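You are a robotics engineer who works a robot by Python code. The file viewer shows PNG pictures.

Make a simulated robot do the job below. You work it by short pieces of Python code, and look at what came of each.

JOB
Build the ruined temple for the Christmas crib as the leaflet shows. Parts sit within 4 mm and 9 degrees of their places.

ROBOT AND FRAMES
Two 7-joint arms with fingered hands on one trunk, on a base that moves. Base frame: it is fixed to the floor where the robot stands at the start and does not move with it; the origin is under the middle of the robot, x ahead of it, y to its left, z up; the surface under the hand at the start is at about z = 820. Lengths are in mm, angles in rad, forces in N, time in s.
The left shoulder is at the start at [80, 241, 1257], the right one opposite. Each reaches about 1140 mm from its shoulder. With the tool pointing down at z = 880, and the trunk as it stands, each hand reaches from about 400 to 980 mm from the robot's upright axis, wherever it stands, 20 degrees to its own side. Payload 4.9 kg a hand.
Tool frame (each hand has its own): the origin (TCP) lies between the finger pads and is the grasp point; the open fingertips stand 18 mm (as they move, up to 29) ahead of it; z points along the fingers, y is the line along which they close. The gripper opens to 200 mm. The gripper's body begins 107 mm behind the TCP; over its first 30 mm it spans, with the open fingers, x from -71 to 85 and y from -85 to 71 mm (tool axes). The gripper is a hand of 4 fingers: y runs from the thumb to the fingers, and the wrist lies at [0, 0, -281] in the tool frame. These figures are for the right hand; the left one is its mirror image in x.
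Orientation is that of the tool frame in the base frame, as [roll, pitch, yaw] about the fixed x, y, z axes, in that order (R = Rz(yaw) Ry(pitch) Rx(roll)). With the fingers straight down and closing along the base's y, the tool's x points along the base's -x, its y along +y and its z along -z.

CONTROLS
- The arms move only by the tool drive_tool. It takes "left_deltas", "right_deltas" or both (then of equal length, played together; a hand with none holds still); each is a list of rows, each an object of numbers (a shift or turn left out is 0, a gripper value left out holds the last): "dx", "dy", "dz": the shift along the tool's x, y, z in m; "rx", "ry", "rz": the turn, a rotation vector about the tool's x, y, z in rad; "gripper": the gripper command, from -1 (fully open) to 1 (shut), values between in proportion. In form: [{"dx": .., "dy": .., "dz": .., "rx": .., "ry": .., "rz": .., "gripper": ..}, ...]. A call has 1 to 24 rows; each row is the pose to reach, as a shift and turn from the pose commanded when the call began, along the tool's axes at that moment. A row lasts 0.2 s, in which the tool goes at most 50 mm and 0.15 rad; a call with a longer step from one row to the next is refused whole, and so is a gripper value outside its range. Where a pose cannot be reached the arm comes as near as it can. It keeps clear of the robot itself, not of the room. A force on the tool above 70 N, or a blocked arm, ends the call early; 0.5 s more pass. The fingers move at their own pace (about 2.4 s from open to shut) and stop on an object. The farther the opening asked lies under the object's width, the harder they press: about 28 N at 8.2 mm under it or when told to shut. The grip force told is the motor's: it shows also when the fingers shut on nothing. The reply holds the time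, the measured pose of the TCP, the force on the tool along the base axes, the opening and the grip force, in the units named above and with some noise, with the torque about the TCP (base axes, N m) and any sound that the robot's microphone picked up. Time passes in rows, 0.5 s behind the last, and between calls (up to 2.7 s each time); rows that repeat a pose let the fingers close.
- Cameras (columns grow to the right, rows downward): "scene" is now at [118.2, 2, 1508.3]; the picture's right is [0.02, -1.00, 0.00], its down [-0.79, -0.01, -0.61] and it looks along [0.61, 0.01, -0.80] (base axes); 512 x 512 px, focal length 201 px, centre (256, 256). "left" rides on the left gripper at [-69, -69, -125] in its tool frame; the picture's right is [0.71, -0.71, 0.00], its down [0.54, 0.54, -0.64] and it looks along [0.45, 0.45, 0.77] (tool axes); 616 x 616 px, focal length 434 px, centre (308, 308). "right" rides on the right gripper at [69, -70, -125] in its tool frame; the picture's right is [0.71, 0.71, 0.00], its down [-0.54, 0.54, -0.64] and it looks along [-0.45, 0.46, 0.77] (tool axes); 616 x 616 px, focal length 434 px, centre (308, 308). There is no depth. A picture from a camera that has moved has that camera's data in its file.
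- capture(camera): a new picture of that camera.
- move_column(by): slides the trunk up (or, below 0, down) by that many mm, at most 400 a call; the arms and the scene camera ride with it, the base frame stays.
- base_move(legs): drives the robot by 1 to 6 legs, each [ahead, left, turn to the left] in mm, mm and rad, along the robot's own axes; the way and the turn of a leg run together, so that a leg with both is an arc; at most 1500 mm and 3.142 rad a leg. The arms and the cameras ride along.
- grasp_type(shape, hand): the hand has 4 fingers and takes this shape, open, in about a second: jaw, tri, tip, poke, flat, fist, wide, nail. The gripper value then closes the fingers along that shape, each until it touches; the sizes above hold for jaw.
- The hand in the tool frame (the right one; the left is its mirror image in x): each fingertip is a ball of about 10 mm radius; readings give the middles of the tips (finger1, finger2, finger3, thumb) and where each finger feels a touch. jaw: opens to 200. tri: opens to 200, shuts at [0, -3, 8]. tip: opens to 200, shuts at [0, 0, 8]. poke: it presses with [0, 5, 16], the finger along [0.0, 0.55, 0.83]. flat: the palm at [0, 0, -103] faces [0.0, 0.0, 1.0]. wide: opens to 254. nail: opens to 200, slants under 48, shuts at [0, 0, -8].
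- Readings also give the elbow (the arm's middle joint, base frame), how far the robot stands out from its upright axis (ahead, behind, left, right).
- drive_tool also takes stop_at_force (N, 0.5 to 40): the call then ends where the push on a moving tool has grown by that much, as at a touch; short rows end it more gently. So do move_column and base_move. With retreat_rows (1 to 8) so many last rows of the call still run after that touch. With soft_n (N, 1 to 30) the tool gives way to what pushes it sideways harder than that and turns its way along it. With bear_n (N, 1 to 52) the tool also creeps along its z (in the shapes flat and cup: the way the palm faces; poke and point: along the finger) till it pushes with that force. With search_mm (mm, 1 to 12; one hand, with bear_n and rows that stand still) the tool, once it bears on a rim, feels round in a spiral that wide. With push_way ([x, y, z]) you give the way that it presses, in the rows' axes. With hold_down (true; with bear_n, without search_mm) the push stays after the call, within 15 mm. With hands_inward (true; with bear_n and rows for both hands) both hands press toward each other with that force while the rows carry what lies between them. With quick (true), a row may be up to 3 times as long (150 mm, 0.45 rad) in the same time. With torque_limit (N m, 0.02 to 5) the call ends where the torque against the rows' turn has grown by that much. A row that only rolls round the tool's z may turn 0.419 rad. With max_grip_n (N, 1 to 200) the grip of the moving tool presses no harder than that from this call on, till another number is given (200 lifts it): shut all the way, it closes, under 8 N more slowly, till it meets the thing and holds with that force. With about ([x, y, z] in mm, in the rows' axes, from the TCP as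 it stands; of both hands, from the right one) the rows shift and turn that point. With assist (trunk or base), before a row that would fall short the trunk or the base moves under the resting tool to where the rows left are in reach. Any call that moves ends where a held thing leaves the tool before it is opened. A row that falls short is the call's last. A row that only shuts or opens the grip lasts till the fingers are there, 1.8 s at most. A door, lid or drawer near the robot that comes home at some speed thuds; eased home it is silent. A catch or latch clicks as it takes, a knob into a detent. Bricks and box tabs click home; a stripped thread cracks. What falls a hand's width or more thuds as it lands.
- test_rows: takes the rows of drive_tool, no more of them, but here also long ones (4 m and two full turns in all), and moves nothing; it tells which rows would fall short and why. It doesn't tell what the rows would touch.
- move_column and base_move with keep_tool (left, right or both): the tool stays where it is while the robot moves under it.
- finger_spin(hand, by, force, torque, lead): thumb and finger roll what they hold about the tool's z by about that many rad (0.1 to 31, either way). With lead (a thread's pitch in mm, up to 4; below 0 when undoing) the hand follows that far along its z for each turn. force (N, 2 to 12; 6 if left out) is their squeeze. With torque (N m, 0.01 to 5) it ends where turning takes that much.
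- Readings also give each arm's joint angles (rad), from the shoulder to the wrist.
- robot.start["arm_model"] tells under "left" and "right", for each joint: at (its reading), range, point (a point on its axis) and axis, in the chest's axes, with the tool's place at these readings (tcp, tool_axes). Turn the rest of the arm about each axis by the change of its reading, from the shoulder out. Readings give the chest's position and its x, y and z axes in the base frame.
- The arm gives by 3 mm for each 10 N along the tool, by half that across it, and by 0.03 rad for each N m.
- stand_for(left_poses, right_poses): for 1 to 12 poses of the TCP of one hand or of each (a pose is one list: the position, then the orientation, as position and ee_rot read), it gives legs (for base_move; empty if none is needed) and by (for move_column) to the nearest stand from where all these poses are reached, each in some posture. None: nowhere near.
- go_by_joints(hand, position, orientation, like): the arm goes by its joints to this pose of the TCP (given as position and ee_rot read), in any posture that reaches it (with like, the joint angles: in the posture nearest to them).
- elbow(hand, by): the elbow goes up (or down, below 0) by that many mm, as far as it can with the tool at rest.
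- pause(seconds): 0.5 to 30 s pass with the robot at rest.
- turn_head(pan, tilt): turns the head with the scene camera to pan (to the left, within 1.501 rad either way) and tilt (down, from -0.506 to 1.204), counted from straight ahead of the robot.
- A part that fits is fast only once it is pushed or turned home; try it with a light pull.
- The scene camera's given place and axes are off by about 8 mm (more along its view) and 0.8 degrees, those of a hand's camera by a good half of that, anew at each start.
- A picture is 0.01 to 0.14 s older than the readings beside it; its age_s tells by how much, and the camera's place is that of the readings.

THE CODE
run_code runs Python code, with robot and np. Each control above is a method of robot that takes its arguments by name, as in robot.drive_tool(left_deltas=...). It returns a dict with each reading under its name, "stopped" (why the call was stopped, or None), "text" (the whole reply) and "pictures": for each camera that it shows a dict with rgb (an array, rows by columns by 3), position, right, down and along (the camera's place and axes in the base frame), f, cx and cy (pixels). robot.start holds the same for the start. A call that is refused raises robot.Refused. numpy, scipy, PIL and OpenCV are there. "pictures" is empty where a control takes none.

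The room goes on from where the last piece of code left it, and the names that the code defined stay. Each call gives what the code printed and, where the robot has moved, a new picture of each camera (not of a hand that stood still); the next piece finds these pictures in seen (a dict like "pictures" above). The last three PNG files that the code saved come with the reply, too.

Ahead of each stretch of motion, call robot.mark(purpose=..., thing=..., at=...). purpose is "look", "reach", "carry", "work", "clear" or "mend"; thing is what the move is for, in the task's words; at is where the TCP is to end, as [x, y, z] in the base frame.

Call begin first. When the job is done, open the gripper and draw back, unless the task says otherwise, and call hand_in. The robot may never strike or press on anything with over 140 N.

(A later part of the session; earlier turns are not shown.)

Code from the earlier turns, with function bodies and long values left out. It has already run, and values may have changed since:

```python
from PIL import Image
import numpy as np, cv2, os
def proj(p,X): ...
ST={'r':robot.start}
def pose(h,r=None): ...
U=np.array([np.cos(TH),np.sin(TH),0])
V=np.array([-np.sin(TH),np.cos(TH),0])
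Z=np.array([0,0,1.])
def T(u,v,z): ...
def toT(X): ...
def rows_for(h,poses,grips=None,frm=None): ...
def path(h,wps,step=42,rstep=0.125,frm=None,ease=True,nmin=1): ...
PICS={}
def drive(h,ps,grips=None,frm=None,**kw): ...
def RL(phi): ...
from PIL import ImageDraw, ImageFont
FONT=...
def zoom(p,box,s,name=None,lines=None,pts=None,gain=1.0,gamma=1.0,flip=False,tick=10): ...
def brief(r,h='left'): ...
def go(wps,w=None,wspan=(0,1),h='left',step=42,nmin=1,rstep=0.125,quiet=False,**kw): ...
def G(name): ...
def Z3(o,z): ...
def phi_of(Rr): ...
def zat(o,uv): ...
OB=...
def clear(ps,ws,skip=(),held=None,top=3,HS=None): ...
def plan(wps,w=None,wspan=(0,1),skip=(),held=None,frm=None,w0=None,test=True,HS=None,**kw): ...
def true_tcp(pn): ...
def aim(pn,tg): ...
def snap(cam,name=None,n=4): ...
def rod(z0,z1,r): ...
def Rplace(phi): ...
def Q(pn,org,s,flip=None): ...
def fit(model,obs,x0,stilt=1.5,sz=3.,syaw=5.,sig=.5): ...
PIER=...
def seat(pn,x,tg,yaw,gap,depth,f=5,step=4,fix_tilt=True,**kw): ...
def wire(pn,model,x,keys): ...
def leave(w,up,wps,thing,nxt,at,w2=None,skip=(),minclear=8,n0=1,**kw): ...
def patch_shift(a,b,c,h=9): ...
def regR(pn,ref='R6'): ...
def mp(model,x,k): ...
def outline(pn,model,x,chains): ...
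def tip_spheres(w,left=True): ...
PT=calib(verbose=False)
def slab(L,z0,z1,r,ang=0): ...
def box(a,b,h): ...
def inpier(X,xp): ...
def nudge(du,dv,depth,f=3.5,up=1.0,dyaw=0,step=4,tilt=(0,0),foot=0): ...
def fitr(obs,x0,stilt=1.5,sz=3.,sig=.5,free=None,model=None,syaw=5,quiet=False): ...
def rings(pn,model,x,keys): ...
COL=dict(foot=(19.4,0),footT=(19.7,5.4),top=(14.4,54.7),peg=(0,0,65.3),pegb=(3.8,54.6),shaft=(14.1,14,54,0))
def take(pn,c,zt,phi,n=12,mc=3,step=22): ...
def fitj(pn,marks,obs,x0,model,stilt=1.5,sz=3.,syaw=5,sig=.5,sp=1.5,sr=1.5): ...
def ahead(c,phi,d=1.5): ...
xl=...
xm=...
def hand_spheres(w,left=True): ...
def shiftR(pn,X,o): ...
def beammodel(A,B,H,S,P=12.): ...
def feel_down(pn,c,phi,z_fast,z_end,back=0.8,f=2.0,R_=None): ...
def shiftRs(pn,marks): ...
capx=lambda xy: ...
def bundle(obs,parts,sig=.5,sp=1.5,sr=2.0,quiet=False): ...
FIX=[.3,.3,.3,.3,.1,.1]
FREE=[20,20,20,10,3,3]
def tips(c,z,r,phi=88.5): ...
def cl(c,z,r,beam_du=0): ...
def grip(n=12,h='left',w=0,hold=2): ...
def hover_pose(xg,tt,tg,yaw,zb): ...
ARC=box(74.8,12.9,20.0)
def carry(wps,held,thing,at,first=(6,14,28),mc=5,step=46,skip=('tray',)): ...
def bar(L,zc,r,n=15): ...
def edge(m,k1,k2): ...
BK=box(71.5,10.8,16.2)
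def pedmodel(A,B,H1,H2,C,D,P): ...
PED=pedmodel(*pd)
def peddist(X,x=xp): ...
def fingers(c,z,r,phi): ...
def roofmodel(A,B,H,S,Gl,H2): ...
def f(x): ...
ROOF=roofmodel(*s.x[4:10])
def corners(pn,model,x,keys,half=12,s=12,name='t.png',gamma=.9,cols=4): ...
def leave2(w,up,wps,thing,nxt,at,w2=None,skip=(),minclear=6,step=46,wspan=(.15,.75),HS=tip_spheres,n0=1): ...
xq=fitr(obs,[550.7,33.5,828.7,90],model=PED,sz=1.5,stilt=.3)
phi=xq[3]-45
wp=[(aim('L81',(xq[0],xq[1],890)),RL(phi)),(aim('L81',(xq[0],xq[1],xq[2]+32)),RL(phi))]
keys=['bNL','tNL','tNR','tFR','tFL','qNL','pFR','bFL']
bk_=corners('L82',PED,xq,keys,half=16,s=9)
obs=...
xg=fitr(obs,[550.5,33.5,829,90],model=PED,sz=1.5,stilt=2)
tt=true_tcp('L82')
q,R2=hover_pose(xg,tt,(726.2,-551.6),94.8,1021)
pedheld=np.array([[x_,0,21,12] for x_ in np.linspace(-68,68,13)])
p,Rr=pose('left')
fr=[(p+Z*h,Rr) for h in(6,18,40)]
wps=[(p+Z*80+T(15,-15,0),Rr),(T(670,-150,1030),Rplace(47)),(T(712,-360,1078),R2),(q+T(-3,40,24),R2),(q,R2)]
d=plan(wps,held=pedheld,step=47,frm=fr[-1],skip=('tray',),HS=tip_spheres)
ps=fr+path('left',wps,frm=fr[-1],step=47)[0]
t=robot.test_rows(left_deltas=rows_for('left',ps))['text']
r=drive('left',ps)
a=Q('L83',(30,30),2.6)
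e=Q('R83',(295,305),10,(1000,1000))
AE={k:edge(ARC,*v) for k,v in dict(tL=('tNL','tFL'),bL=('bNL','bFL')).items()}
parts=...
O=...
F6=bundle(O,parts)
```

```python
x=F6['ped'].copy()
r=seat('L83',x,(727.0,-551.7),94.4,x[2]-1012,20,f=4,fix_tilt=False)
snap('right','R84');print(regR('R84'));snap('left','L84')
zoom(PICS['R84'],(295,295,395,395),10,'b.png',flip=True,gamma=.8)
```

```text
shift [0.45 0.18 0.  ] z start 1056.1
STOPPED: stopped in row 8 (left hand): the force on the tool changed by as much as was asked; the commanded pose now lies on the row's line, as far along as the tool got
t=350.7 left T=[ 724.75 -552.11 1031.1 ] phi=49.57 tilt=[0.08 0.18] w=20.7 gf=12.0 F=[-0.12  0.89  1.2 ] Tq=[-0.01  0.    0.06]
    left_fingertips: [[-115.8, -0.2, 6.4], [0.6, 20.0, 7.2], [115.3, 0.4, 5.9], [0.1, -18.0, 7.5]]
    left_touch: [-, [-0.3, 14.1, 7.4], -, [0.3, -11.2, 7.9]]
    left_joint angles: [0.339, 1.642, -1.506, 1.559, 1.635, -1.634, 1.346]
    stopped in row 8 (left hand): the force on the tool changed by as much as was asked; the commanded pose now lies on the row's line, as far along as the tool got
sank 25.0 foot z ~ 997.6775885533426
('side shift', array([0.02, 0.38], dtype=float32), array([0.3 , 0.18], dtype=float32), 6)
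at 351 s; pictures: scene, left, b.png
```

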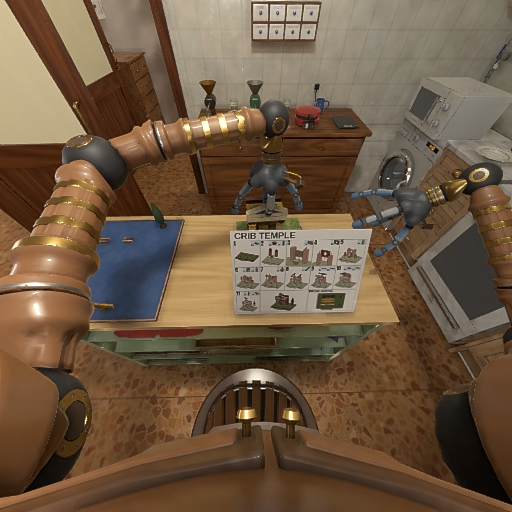

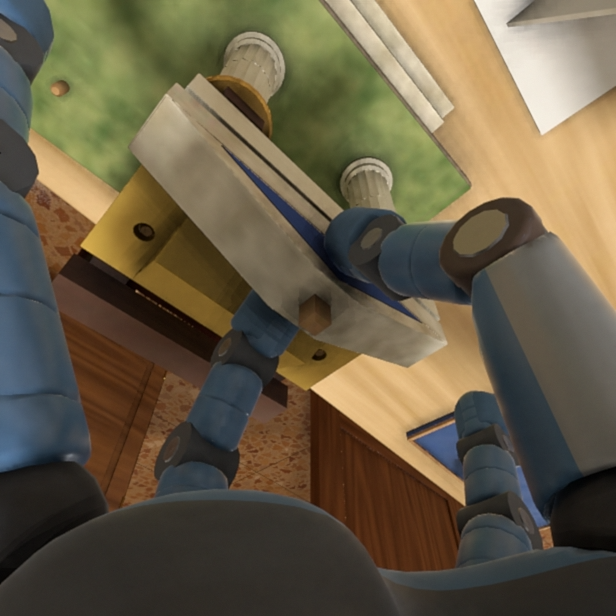

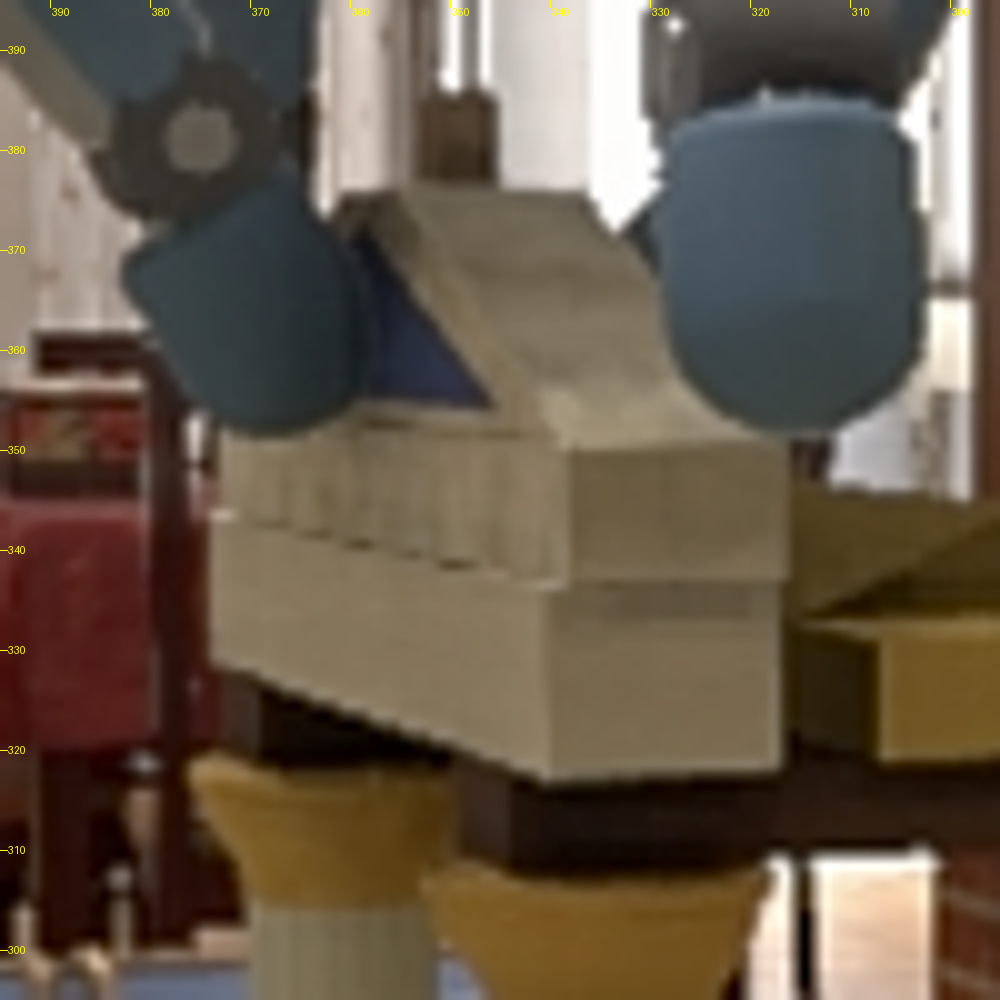

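```python
xP=np.array([727.0,-551.7,997.3,94.4,0,0])
for i in range(6): OB[f'pedP{i}']=(727,-551.7,12,77.5-i*11,4.4,997,997.3+13.7+(i+1)*4.65,0)
OB['pedPpeg']=(727,-551.7,4,4,4.4,1030,1049,0)
wps=[(T(735,-440,1092),RL(42)),(T(790,-250,1060),RL(18)),(T(840,-95,1020),RL(1)),(T(844.5,-73,998),RL(0))]
r=leave2(38,55,wps,'pediment','cypress tree',(844.5,-73,905),w2=56)
snap('left','L85');snap('right','R85');print(regR('R85'))
zoom(PICS['L85'],(240,60,400,300),5,'a.png',gamma=.7)
c_=proj(G('R85'),T(836,-680,850));print(c_)
```

```text
clearance [('tree', (16.7, 12)), ('pedP5', (31.5, 0)), ('pedPpeg', (31.7, 0))] rows 13
clearance [('tree', (16.7, 12)), ('pedPpeg', (21.4, 2)), ('pedP5', (30.4, 3))] rows 13
t=355.6 left T=[845.27 -71.58 995.3 ] phi=0.24 tilt=[-0.19 -0.06] w=55.8 gf=0.1 F=[ 0.41 -0.03  0.2 ] Tq=[ 0.01 -0.03 -0.02]
    left_fingertips: [[-146.9, 0.2, -12.7], [0.0, 37.9, 7.5], [146.4, 0.1, -12.9], [-0.1, -38.0, 8.0]]
    left_joint angles: [0.888, 1.564, -1.491, 1.241, 1.539, -1.642, -0.391]
('side shift', array([ 0.1 , -0.23], dtype=float32), array([0.27, 0.12], dtype=float32), 6)
[218.58 190.87]
at 356 s; pictures: scene, left, a.png
```

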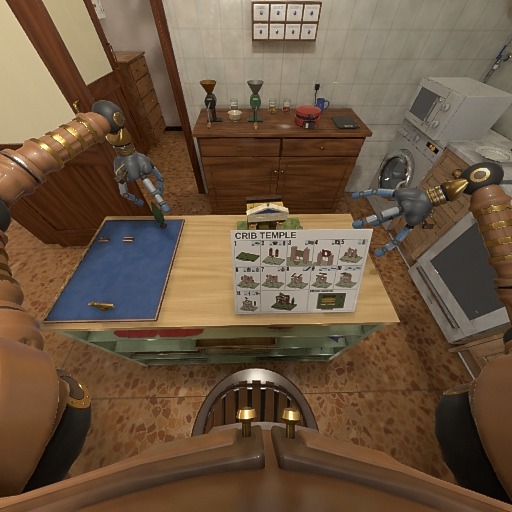

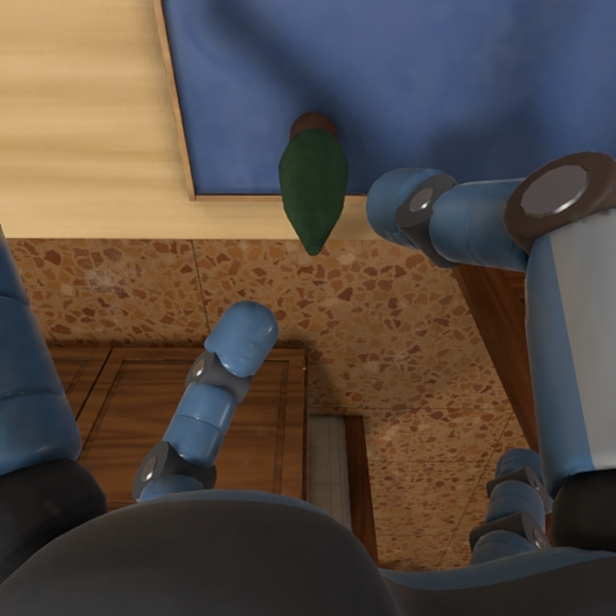

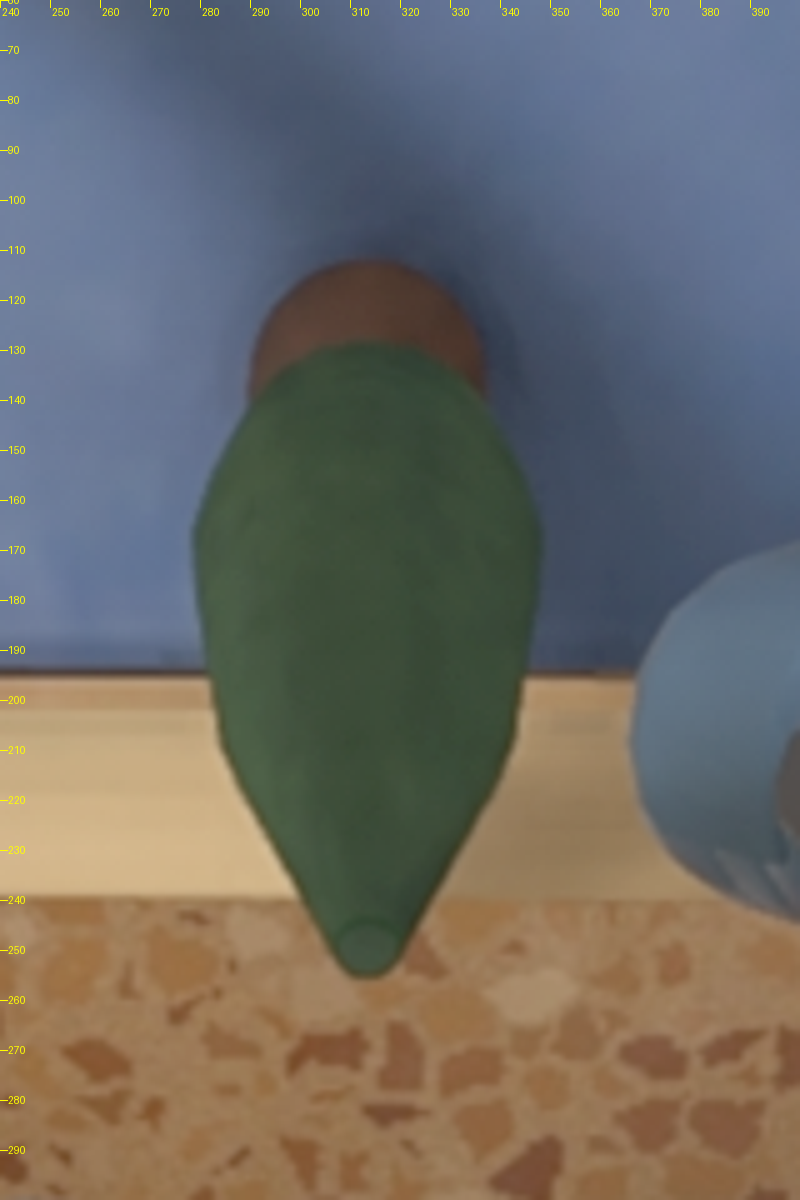

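```python
a=Q('L85',(240,60),5)
TREE=dict(foot=(16.,0.8),top=(0,0,141.))
xt=fitr([('foot',a(249,385)),('foot',a(487,383)),('foot',a(368,260)),('foot',a(283,297)),('foot',a(455,297)),('top',a(366,947))],[844.5,-73,828.7,0],model=TREE,sz=.5,stilt=.2,free=[('foot',0,2),('top',2,5)])
for l,r_ in[((192,540),(543,535)),((221,745),(515,745))]:
    z=zat(a((l[0]+r_[0])/2,(l[1]+r_[1])/2),xt)[0];print(z,np.linalg.norm(Z3(a(*l),z)-Z3(a(*r_),z))/2)
print(true_tcp('L85'))
zoom(PICS['R6'],(315,255,365,350),10,'b.png',flip=True,gamma=.7,pts=[proj(G('R6'),T(xt[0],xt[1],z)) for z in(829,850,870,890,910,930,950,970)])
```

```text
fit [844.75 -72.74 828.7   -0.28   0.01  -0.11] +- [0.4  0.18 0.5  4.89 0.2  0.1 ] res [-0.  -0.  -0.  -0.1  0.1  0.1 -0. ]
   foot 0 15.87
   top 2 141.63
882.0 20.104478465570928
933.8 14.12768321324663
[845.31 -71.57 994.89]
at 356 s; pictures: b.png
```

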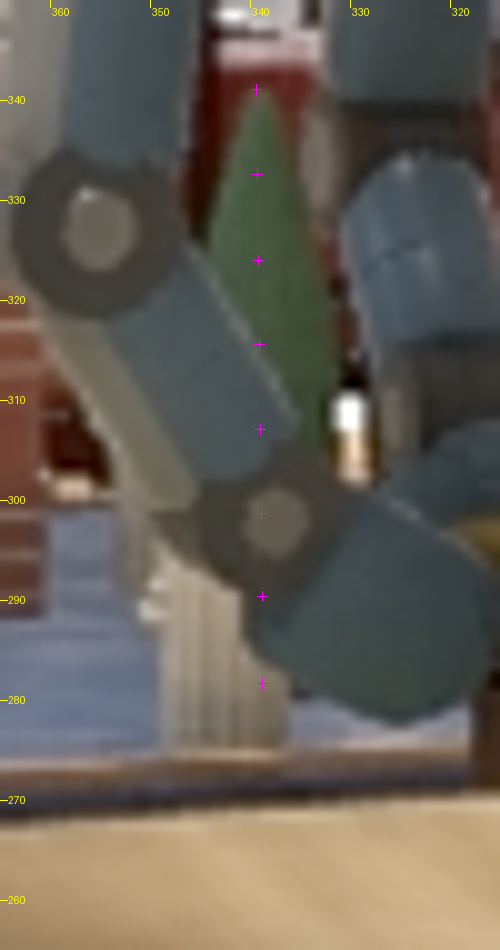

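```python
c=ahead(xt,0,0.3)
wp=[(aim('L85',(c[0],c[1],975)),RL(0)),(aim('L85',(c[0],c[1],908)),RL(0))]
print(plan(wp,skip=('tree',),HS=tip_spheres,step=22))
r=go(wp,w=50,wspan=(0,.4),step=22)
snap('left','L86');zoom(PICS['L86'],(220,130,420,450),3.5,'a.png',gamma=.7,lines=rings('L86',TREE,xt,['foot']),pts=[proj(G('L86'),T(xt[0],xt[1],970.3))]);print(true_tcp('L86'))
```

```text
clearance [('tray', (56.9, 4)), ('rest1', (98.7, 4)), ('rest2', (179.4, 4))] rows 5
56.9
t=357.2 left T=[844.6  -73.89 908.6 ] phi=-0.22 tilt=[-0.06 -0.1 ] w=50.8 gf=0.1 F=[ 0.57 -0.19  0.3 ] Tq=[0.01 0.02 0.01]
    left_fingertips: [[-146.9, 0.2, -12.7], [0.2, 34.2, 8.1], [146.4, 0.1, -12.9], [0.2, -35.2, 8.0]]
    left_joint angles: [0.892, 1.463, -1.55, 1.243, 1.459, -1.548, -0.4]
[844.32 -74.11 908.15]
at 357 s; pictures: scene, left, a.png
```

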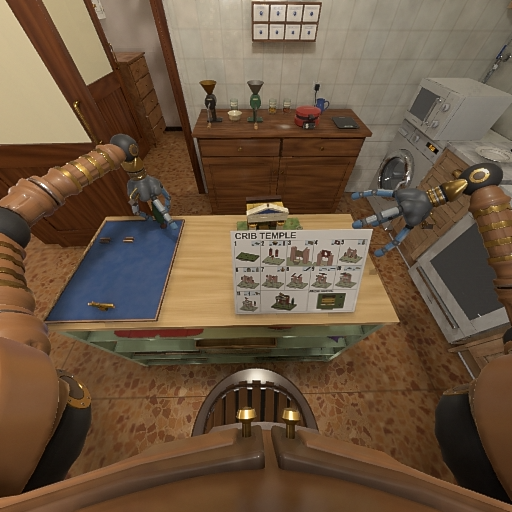

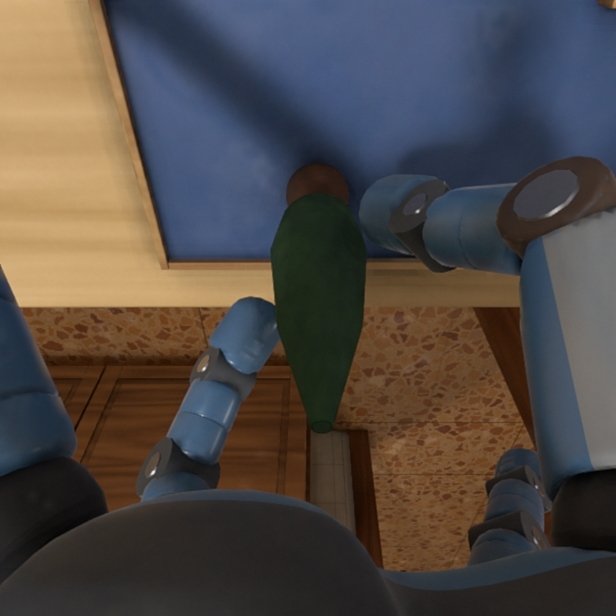

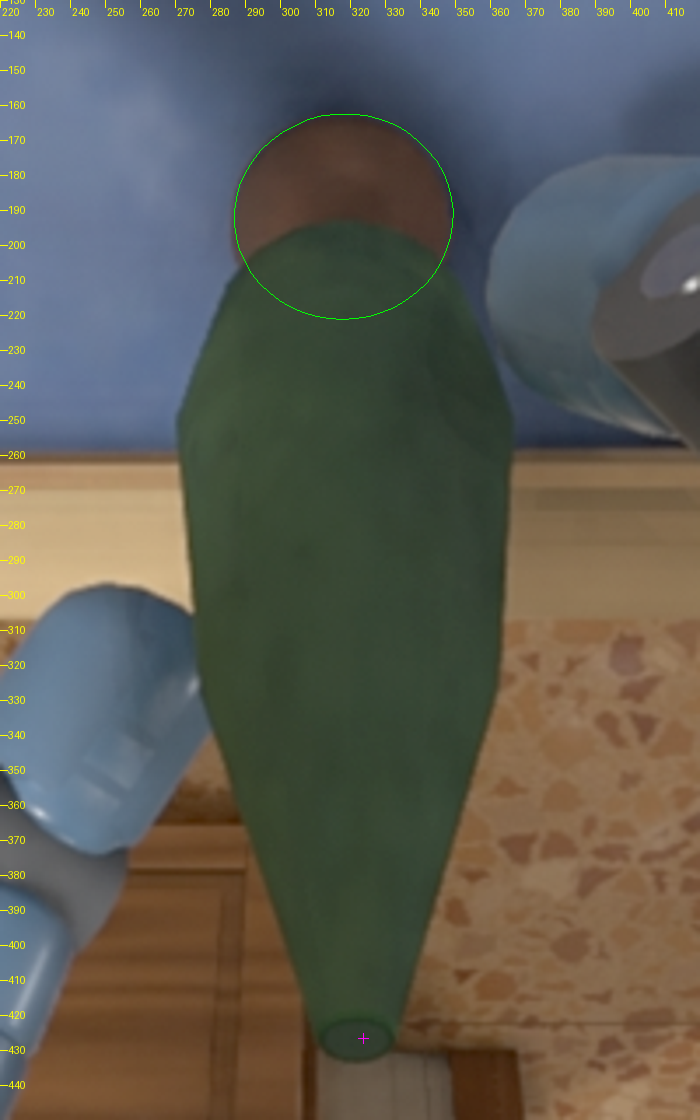

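```python
r=grip(10,hold=3);ST['Rg']=pose('left')[1]
snap('left','L87');zoom(PICS['L87'],(220,130,420,450),3.5,'a.png',gamma=.7,lines=rings('L87',TREE,xt,['foot']),pts=[proj(G('L87'),T(xt[0],xt[1],970.3))]);print(true_tcp('L87'))
```

```text
t=359.1 left T=[844.79 -73.95 908.4 ] phi=-0.22 tilt=[-0.06 -0.1 ] w=34.7 gf=9.8 F=[ 0.41 -0.03  0.1 ] Tq=[-0.   -0.01 -0.01]
    left_mean force: [-0.05, -0.03, 0.18]
    left_fingertips: [[-127.1, 0.0, 0.1], [0.4, 23.7, 6.7], [129.0, 0.4, 0.1], [0.8, -25.9, 7.5]]
    left_touch: [-, [0.1, 17.0, 8.4], -, [2.6, -19.1, 7.5]]
    left_joint angles: [0.892, 1.463, -1.55, 1.243, 1.459, -1.548, -0.398]
[844.51 -74.17 907.95]
at 359 s; pictures: scene, left, a.png
```

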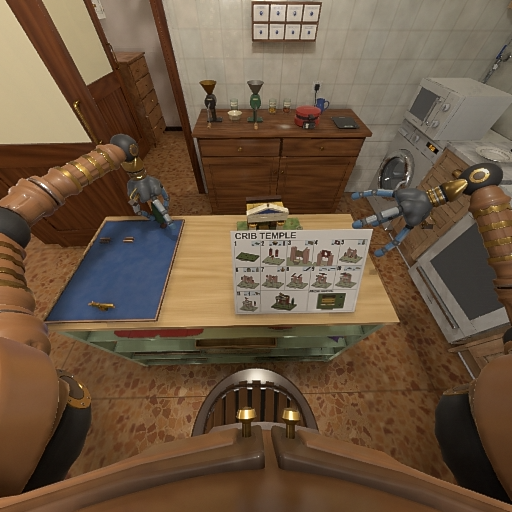

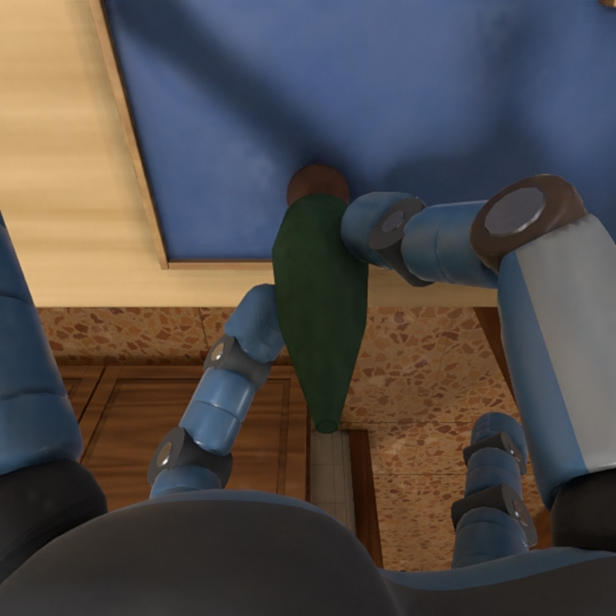

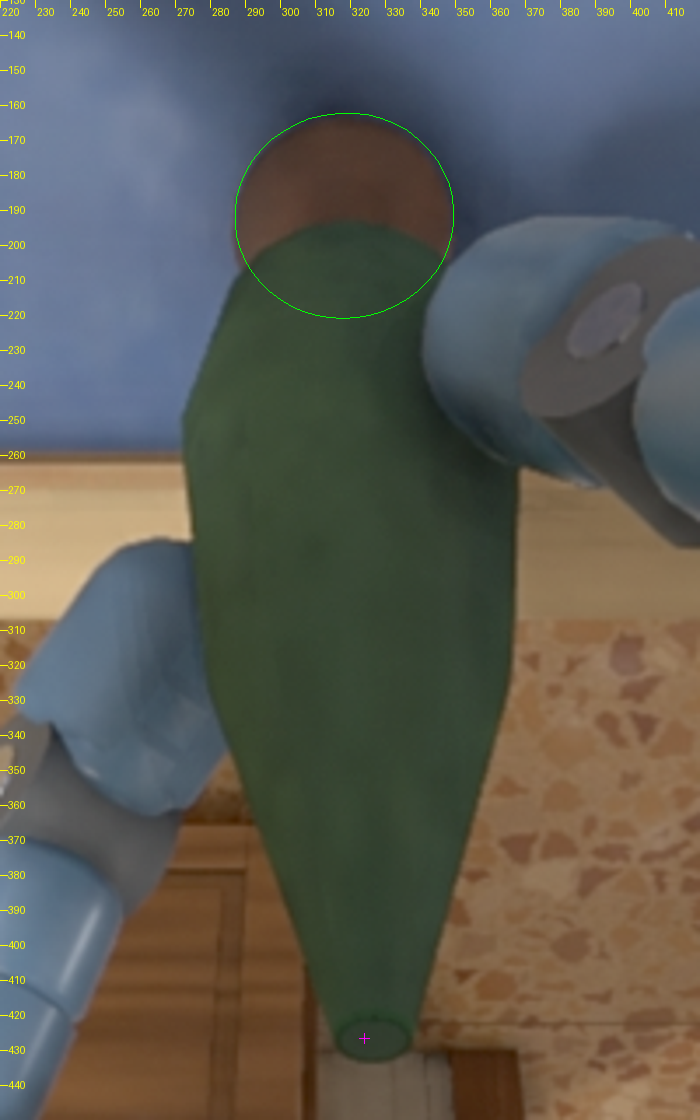

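```python
OB.pop('tree',None);ST['idle']=(117,7);ST['wleft']=32
treeheld=np.array([[0,0,z,r_] for z,r_ in[(70,12),(64,15),(45,16),(26,20),(8,18.5),(-10,16),(-26,14),(-45,9),(-58,4)]]+[[10*np.cos(t),10*np.sin(t),73,6.5] for t in np.arange(0,6.2,.785)])
p,Rr=pose('left');fr=[(p+Z*h,Rr) for h in(7,20,44)];R2=Rplace(13)
q=T(836.0,-681.2,948)
wps=[(p+T(2,-25,80),Rr),(T(853,-280,1065),Rplace(5)),(T(852,-450,1104),Rplace(10)),(T(846,-620,1102),R2),(T(839,-684,1050),R2),(q+T(1.5,-1.5,40),R2),(q,R2)]
d=plan(wps,held=treeheld,step=47,frm=fr[-1],skip=('tray',),HS=tip_spheres)
for idle in((117,7),(130,0),(144,-12)):
    ST['idle']=idle;print(idle,clear([(q-Z*z,R2) for z in(0,12,24)],32,HS=tip_spheres),clear([(q-Z*24+Z*z,R2) for z in range(0,180,15)],48,HS=tip_spheres))
ps=fr+path('left',wps,frm=fr[-1],step=47)[0];t=robot.test_rows(left_deltas=rows_for('left',ps))['text'];print(len(ps),t[:21]);print(toT(ST['r']['left_elbow']))
```

```text
clearance [('roofP', (14.7, 17)), ('backP', (20.5, 17)), ('base', (22.0, 17))] rows 18
clearance [('roofP', (14.4, 1)), ('backP', (15.3, 2)), ('PR', (17.1, 2))] rows 3
clearance [('roofP', (9.9, 1)), ('backP', (15.3, 0)), ('beamR', (16.7, 0))] rows 12
(117, 7) 14.4 9.9
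clearance [('roofP', (14.4, 1)), ('backP', (16.8, 2)), ('beamR', (20.7, 2))] rows 3
clearance [('roofP', (9.9, 1)), ('beamR', (16.7, 0)), ('backP', (16.8, 0))] rows 12
(130, 0) 14.4 9.9
clearance [('roofP', (14.4, 1)), ('backP', (19.1, 2)), ('beamR', (21.2, 2))] rows 3
clearance [('roofP', (9.9, 1)), ('beamR', (16.7, 0)), ('backP', (19.1, 0))] rows 12
(144, -12) 14.4 9.9
21 every row is in reach
[ 436.79   44.4  1203.7 ]
at 359 s; pictures: scene
```

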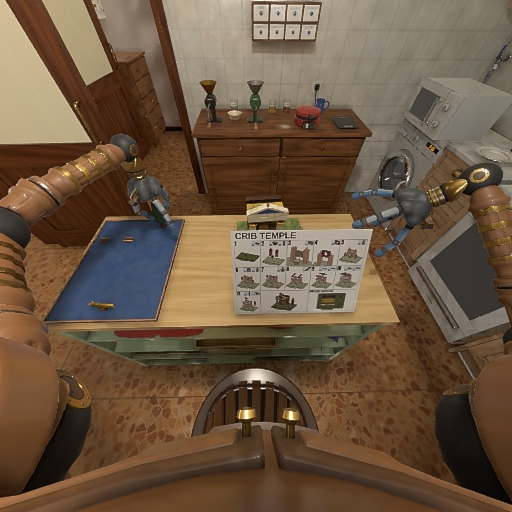

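```python
robot.mark(purpose='carry',thing='cypress tree',at=T(836.1,-680.4,924).tolist())
r=drive('left',ps);brief(r)
snap('right','R88');print(regR('R88'));snap('left','L88')
zoom(PICS['L88'],(150,20,616,460),2.6,'a.png',gamma=.7,tick=20)
zoom(PICS['R88'],(185,175,255,335),7,'b.png',flip=True,gamma=.7)
```

```text
t=364.5 left T=[ 836.88 -682.44  949.8 ] phi=13.02 tilt=[ 0.03 -0.22] w=33.2 gf=10.1 F=[-0.35 -0.73 -0.3 ] Tq=[-0.02 -0.03 -0.03]
    left_fingertips: [[-116.4, 0.5, 6.1], [1.4, 23.9, 8.6], [116.1, 0.0, 6.5], [0.3, -24.8, 7.2]]
    left_touch: [-, [1.2, 16.4, 8.3], -, [1.3, -18.6, 7.6]]
    left_joint angles: [-0.108, 1.522, -1.522, 0.796, 1.499, -1.562, 0.382]
('side shift', array([-0.07,  0.2 ], dtype=float32), array([0.32, 0.12], dtype=float32), 5)
at 364 s; pictures: scene, left, a.png, b.png
```

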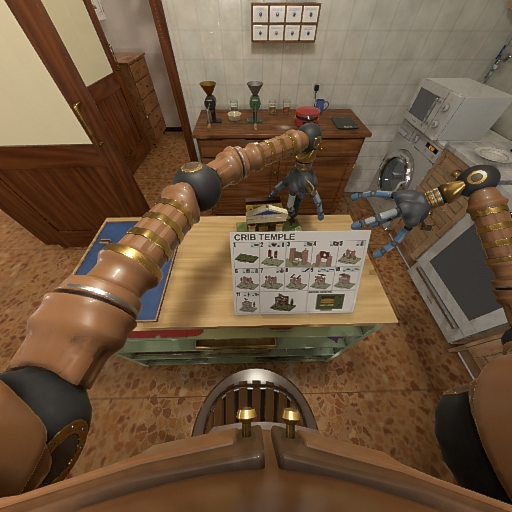

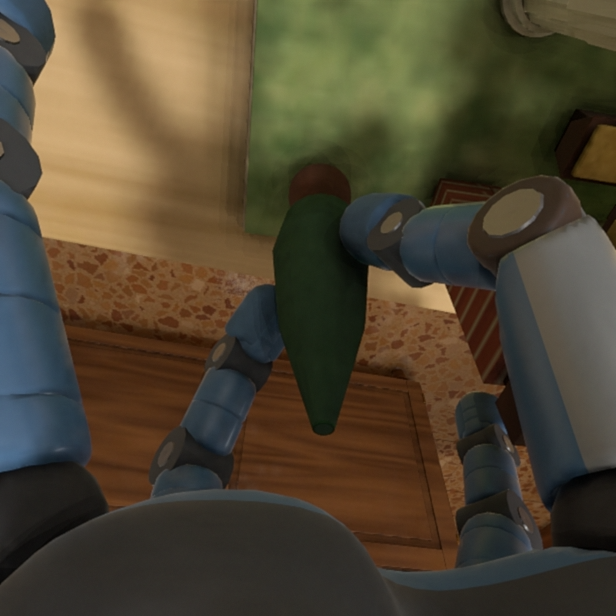

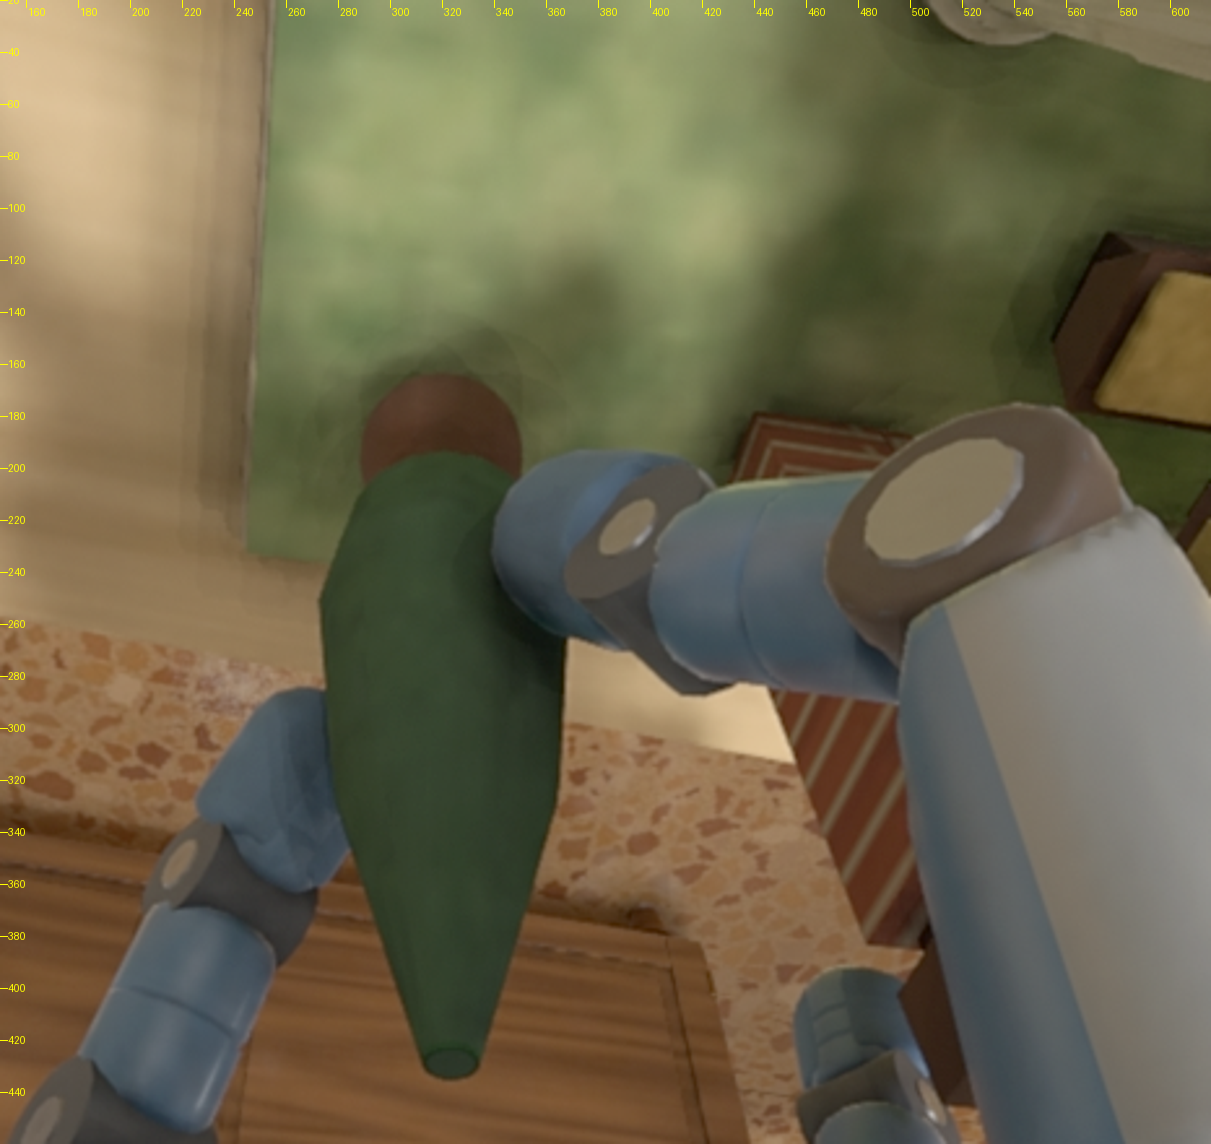

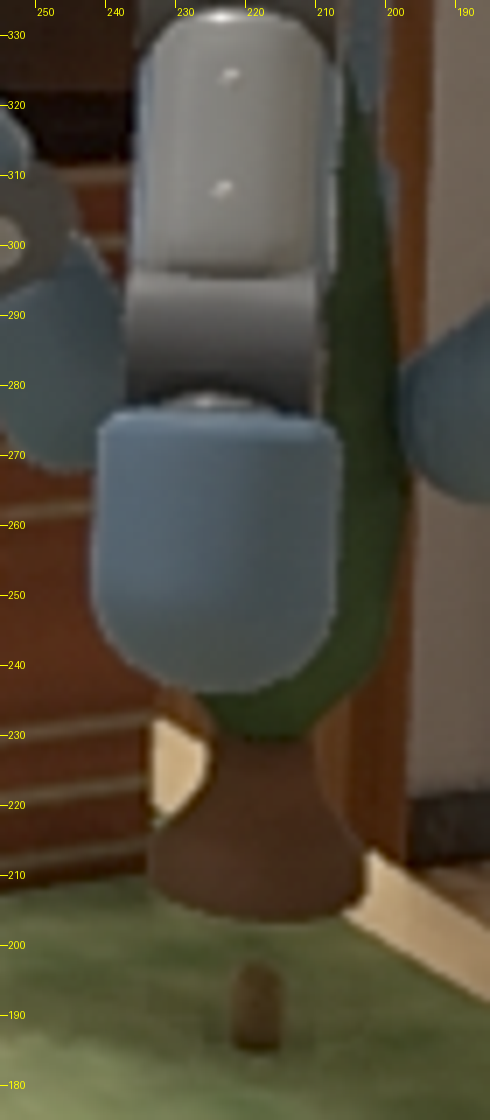

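```python
a=Q('L88',(150,20),2.6);e=Q('R88',(185,175),7,(490,1120))
TREE=dict(foot=(15.9,0.8),top=(0,0,141.6));PEG=dict(top=(0,0,11.6),base=(3.9,0))
parts=dict(tree=(TREE,[836,-681,869,0,0,0],[20,20,20,.01,3,3]),peg=(PEG,[836.1,-680.4,844.5,0,0,0],[.4,.4,.4,.01,.01,.01]),PR=(PIER,[836.3,-597.15,844.7,94.45,0.05,-.05],[.4,.4,.3,.3,.2,.2]),colM=(COL,xm,FIX))
O=[('tree','foot',o) for o in(a(361,452),a(522,452),a(440,373),a(385,395),a(500,398),e(147,875),e(368,880),e(270,922))]+[('tree','top',a(450,1063)),('peg','top',e(257,970)),('peg','base',e(257,1053))]
O+=[(None,'BR',a(246,553),1),(None,(tuple(PT['BR']),tuple(PT['FR'])),a(272,20),1),('PR','bNL',a(754,412),.7),('PR','tNR',a(866,944),.7),('colM','footT',a(1005,45),1)]
F7=bundle(O,parts);x=F7['tree'];print(true_tcp('L88'))
```

```text
tree [ 835.35 -680.34  868.81   -0.      0.26   -0.26] +- [0.43 0.35 0.77 0.01 0.44 0.17]
peg [ 835.97 -680.34  844.46    0.     -0.      0.  ] +- [0.36 0.39 0.38 0.01 0.01 0.01]
PR [ 836.47 -597.03  844.7    94.46   -0.01   -0.06] +- [0.32 0.34 0.29 0.29 0.17 0.16]
L88 dp [-0.4 -1.8 -0.1  1.3 -0.6  0.9]
R88 dp [ 0.   0.   0.  -0.2  0.1 -0. ]
big res: [(None, 'BR', 'L88', [-0.5, -1.0])] rms 0.5
[ 835.51 -682.25  948.23]
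at 364 s; pictures: none, as the robot has not moved
```

```python
x=F7['tree'].copy()
r=seat('L88',x,(835.9,-680.35),None,x[2]-859,19,f=3.5,fix_tilt=False)
snap('right','R89');print(regR('R89'));snap('left','L89')
zoom(PICS['R89'],(185,165,255,285),8,'b.png',flip=True,gamma=.7,lines=rings('R89',TREE,np.array([836,-680.35,844.5,0,0,0]),['foot']))
```

```text
shift [ 0.55 -0.01  0.  ] z start 949.8
STOPPED: stopped in row 8 (left hand): the force on the tool changed by as much as was asked; the commanded pose now lies on the row's line, as far along as the tool got
t=366.8 left T=[ 836.28 -682.03  924.2 ] phi=13.02 tilt=[ 0.13 -0.29] w=33.4 gf=10.2 F=[ 1.23 -0.1   0.4 ] Tq=[ 0.02 -0.01  0.02]
    left_fingertips: [[-116.4, 0.5, 6.1], [0.5, 24.1, 6.7], [116.1, 0.0, 6.5], [0.3, -24.8, 7.2]]
    left_touch: [-, [0.4, 17.2, 8.3], -, [1.9, -18.8, 8.1]]
    left_joint angles: [-0.112, 1.489, -1.52, 0.787, 1.475, -1.539, 0.377]
    stopped in row 8 (left hand): the force on the tool changed by as much as was asked; the commanded pose now lies on the row's line, as far along as the tool got
sank 25.59999999999991 foot z ~ 843.2069555671144
('side shift', array([0.03, 0.37], dtype=float32), array([0.32, 0.17], dtype=float32), 5)
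at 367 s; pictures: scene, left, b.png
```

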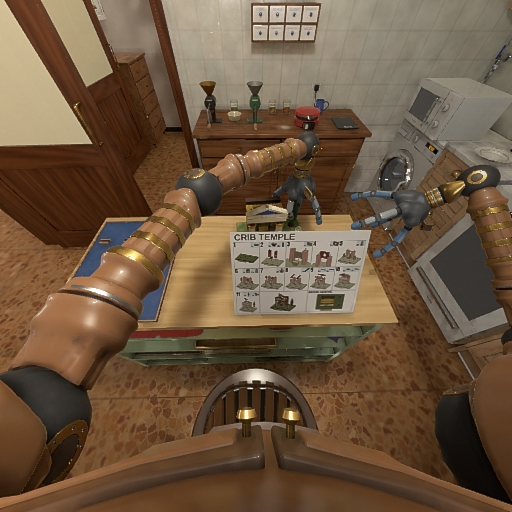

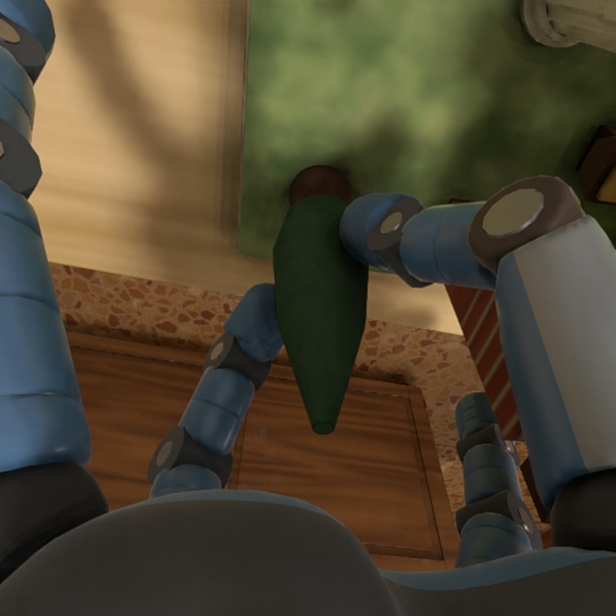

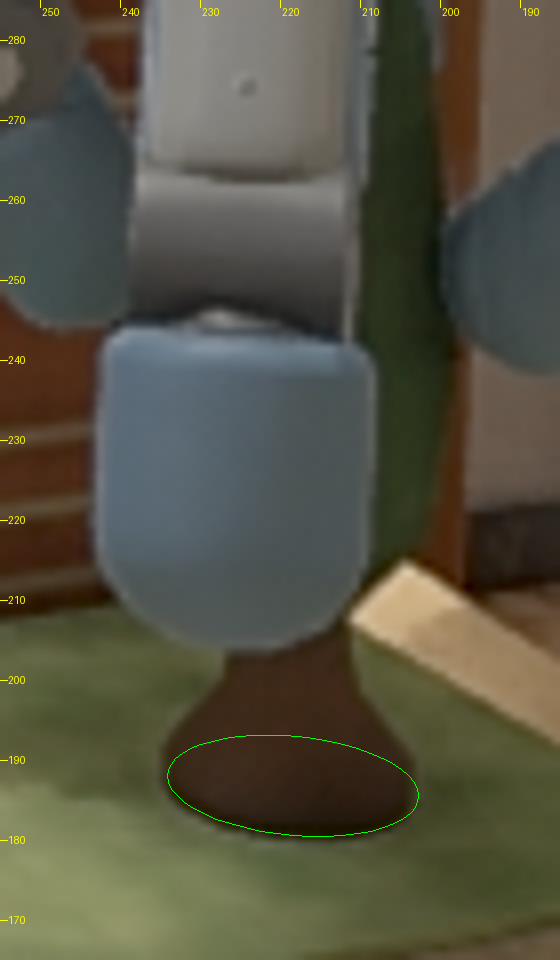

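```python
OB['treeP']=(836,-680.35,20,20,0,844,987,1)
zoom(PICS['L52'],(170,5,400,95),5,'a.png',gamma=.8)
zoom(PICS['L53'],(130,15,415,125),4,'b.png',gamma=.8)
for n in PICS:
    if n[0] in 'LS':
        c_=G(n);X=T(434,25,860);q=proj(c_,X);al=(X-c_['position'])@c_['along']
        if al>0 and 0<q[0]<616 and 0<q[1]<616: print(n,q.round(),round(al),toT(c_['position']).round())
```

```text
L0 [568.  69.] 366 [ 663.   50. 1272.]
S0 [211. 304.] 690 [ 113.  -36. 1508.]
S1 [211. 304.] 692 [ 110.  -36. 1508.]
L1 [281. 317.] 547 [ 650. -263. 1273.]
S2 [100. 307.] 685 [ 143. -503. 1508.]
S3 [100. 307.] 684 [ 144. -502. 1508.]
L10 [491. 216.] 297 [ 378. -154. 1130.]
L11 [542. 280.] 237 [ 379. -156. 1053.]
S47 [ 99. 307.] 683 [ 145. -505. 1506.]
L48 [444. 100.] 173 [ 388.  -28. 1046.]
L49 [428.  82.] 123 [395.   3. 996.]
L52 [299.  49.] 160 [ 404.   30. 1044.]
L53 [294.  74.] 127 [ 405.   30. 1001.]
L69 [478. 535.] 666 [ 738. -650. 1150.]
L70 [480. 558.] 642 [ 734. -646. 1130.]
L73 [554. 529.] 660 [ 839. -638. 1151.]
L74 [547. 562.] 637 [ 842. -628. 1132.]
L75 [547. 562.] 637 [ 842. -628. 1132.]
at 367 s; pictures: a.png, b.png
```

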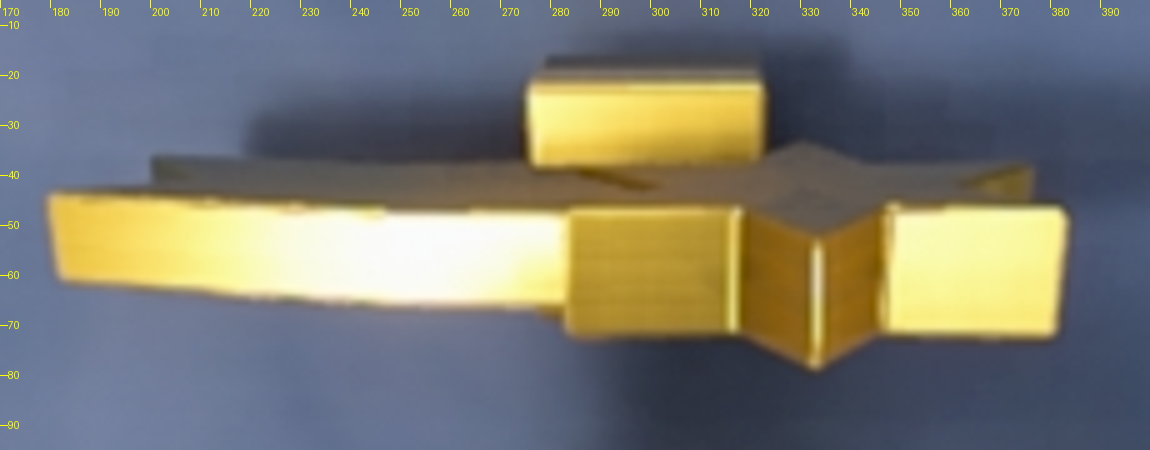

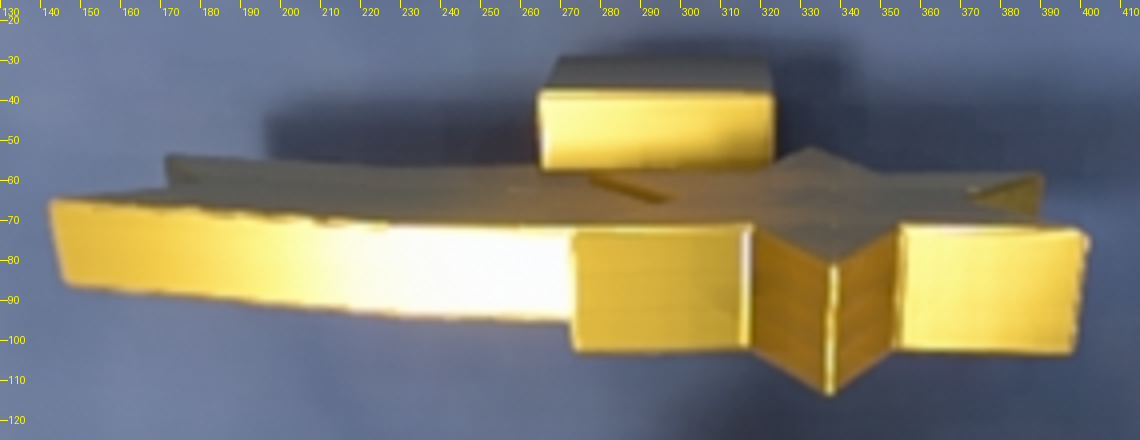

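```python
def ortho(pn,u,vr,zr,s=8,gamma=.7):
    vs=np.arange(vr[1],vr[0],-1/s);zs=np.arange(zr[1],zr[0],-1/s);VV,ZZ=np.meshgrid(vs,zs)
    X=np.stack([np.full(VV.shape,u),VV,ZZ],-1).reshape(-1,3)@np.array([U,V,Z]);q=proj(G(pn),X).reshape(VV.shape+(2,)).astype(np.float32)-.5
    im=cv2.remap(((PICS[pn]['rgb']/255.)**gamma*255).astype(np.uint8),q[...,0],q[...,1],cv2.INTER_CUBIC);im=Image.fromarray(im);d=ImageDraw.Draw(im)
    for v in range(int(np.ceil(vr[0]/10)*10),vr[1],10): x_=(vr[1]-v)*s;d.line([x_,0,x_,8],fill='red');d.text((x_+2,8),str(v),fill='red',font=FONT)
    for z in range(int(np.ceil(zr[0]/10)*10),zr[1],10): y_=(zr[1]-z)*s;d.line([0,y_,8,y_],fill='red');d.text((10,y_-6),str(z),fill='red',font=FONT)
    return im
ims=[ortho(n,430.2,(-30,70),(820,905),6) for n in('L48','L49','L53','L11')]
M_=Image.new('RGB',(1200,1020));[M_.paste(im,((i%2)*600,(i//2)*510)) for i,im in enumerate(ims)];M_.save('a.png')
zoom(PICS['L49'],(290,20,540,170),4.6,'b.png',gamma=.7)
```

```text
at 367 s; pictures: a.png, b.png
```

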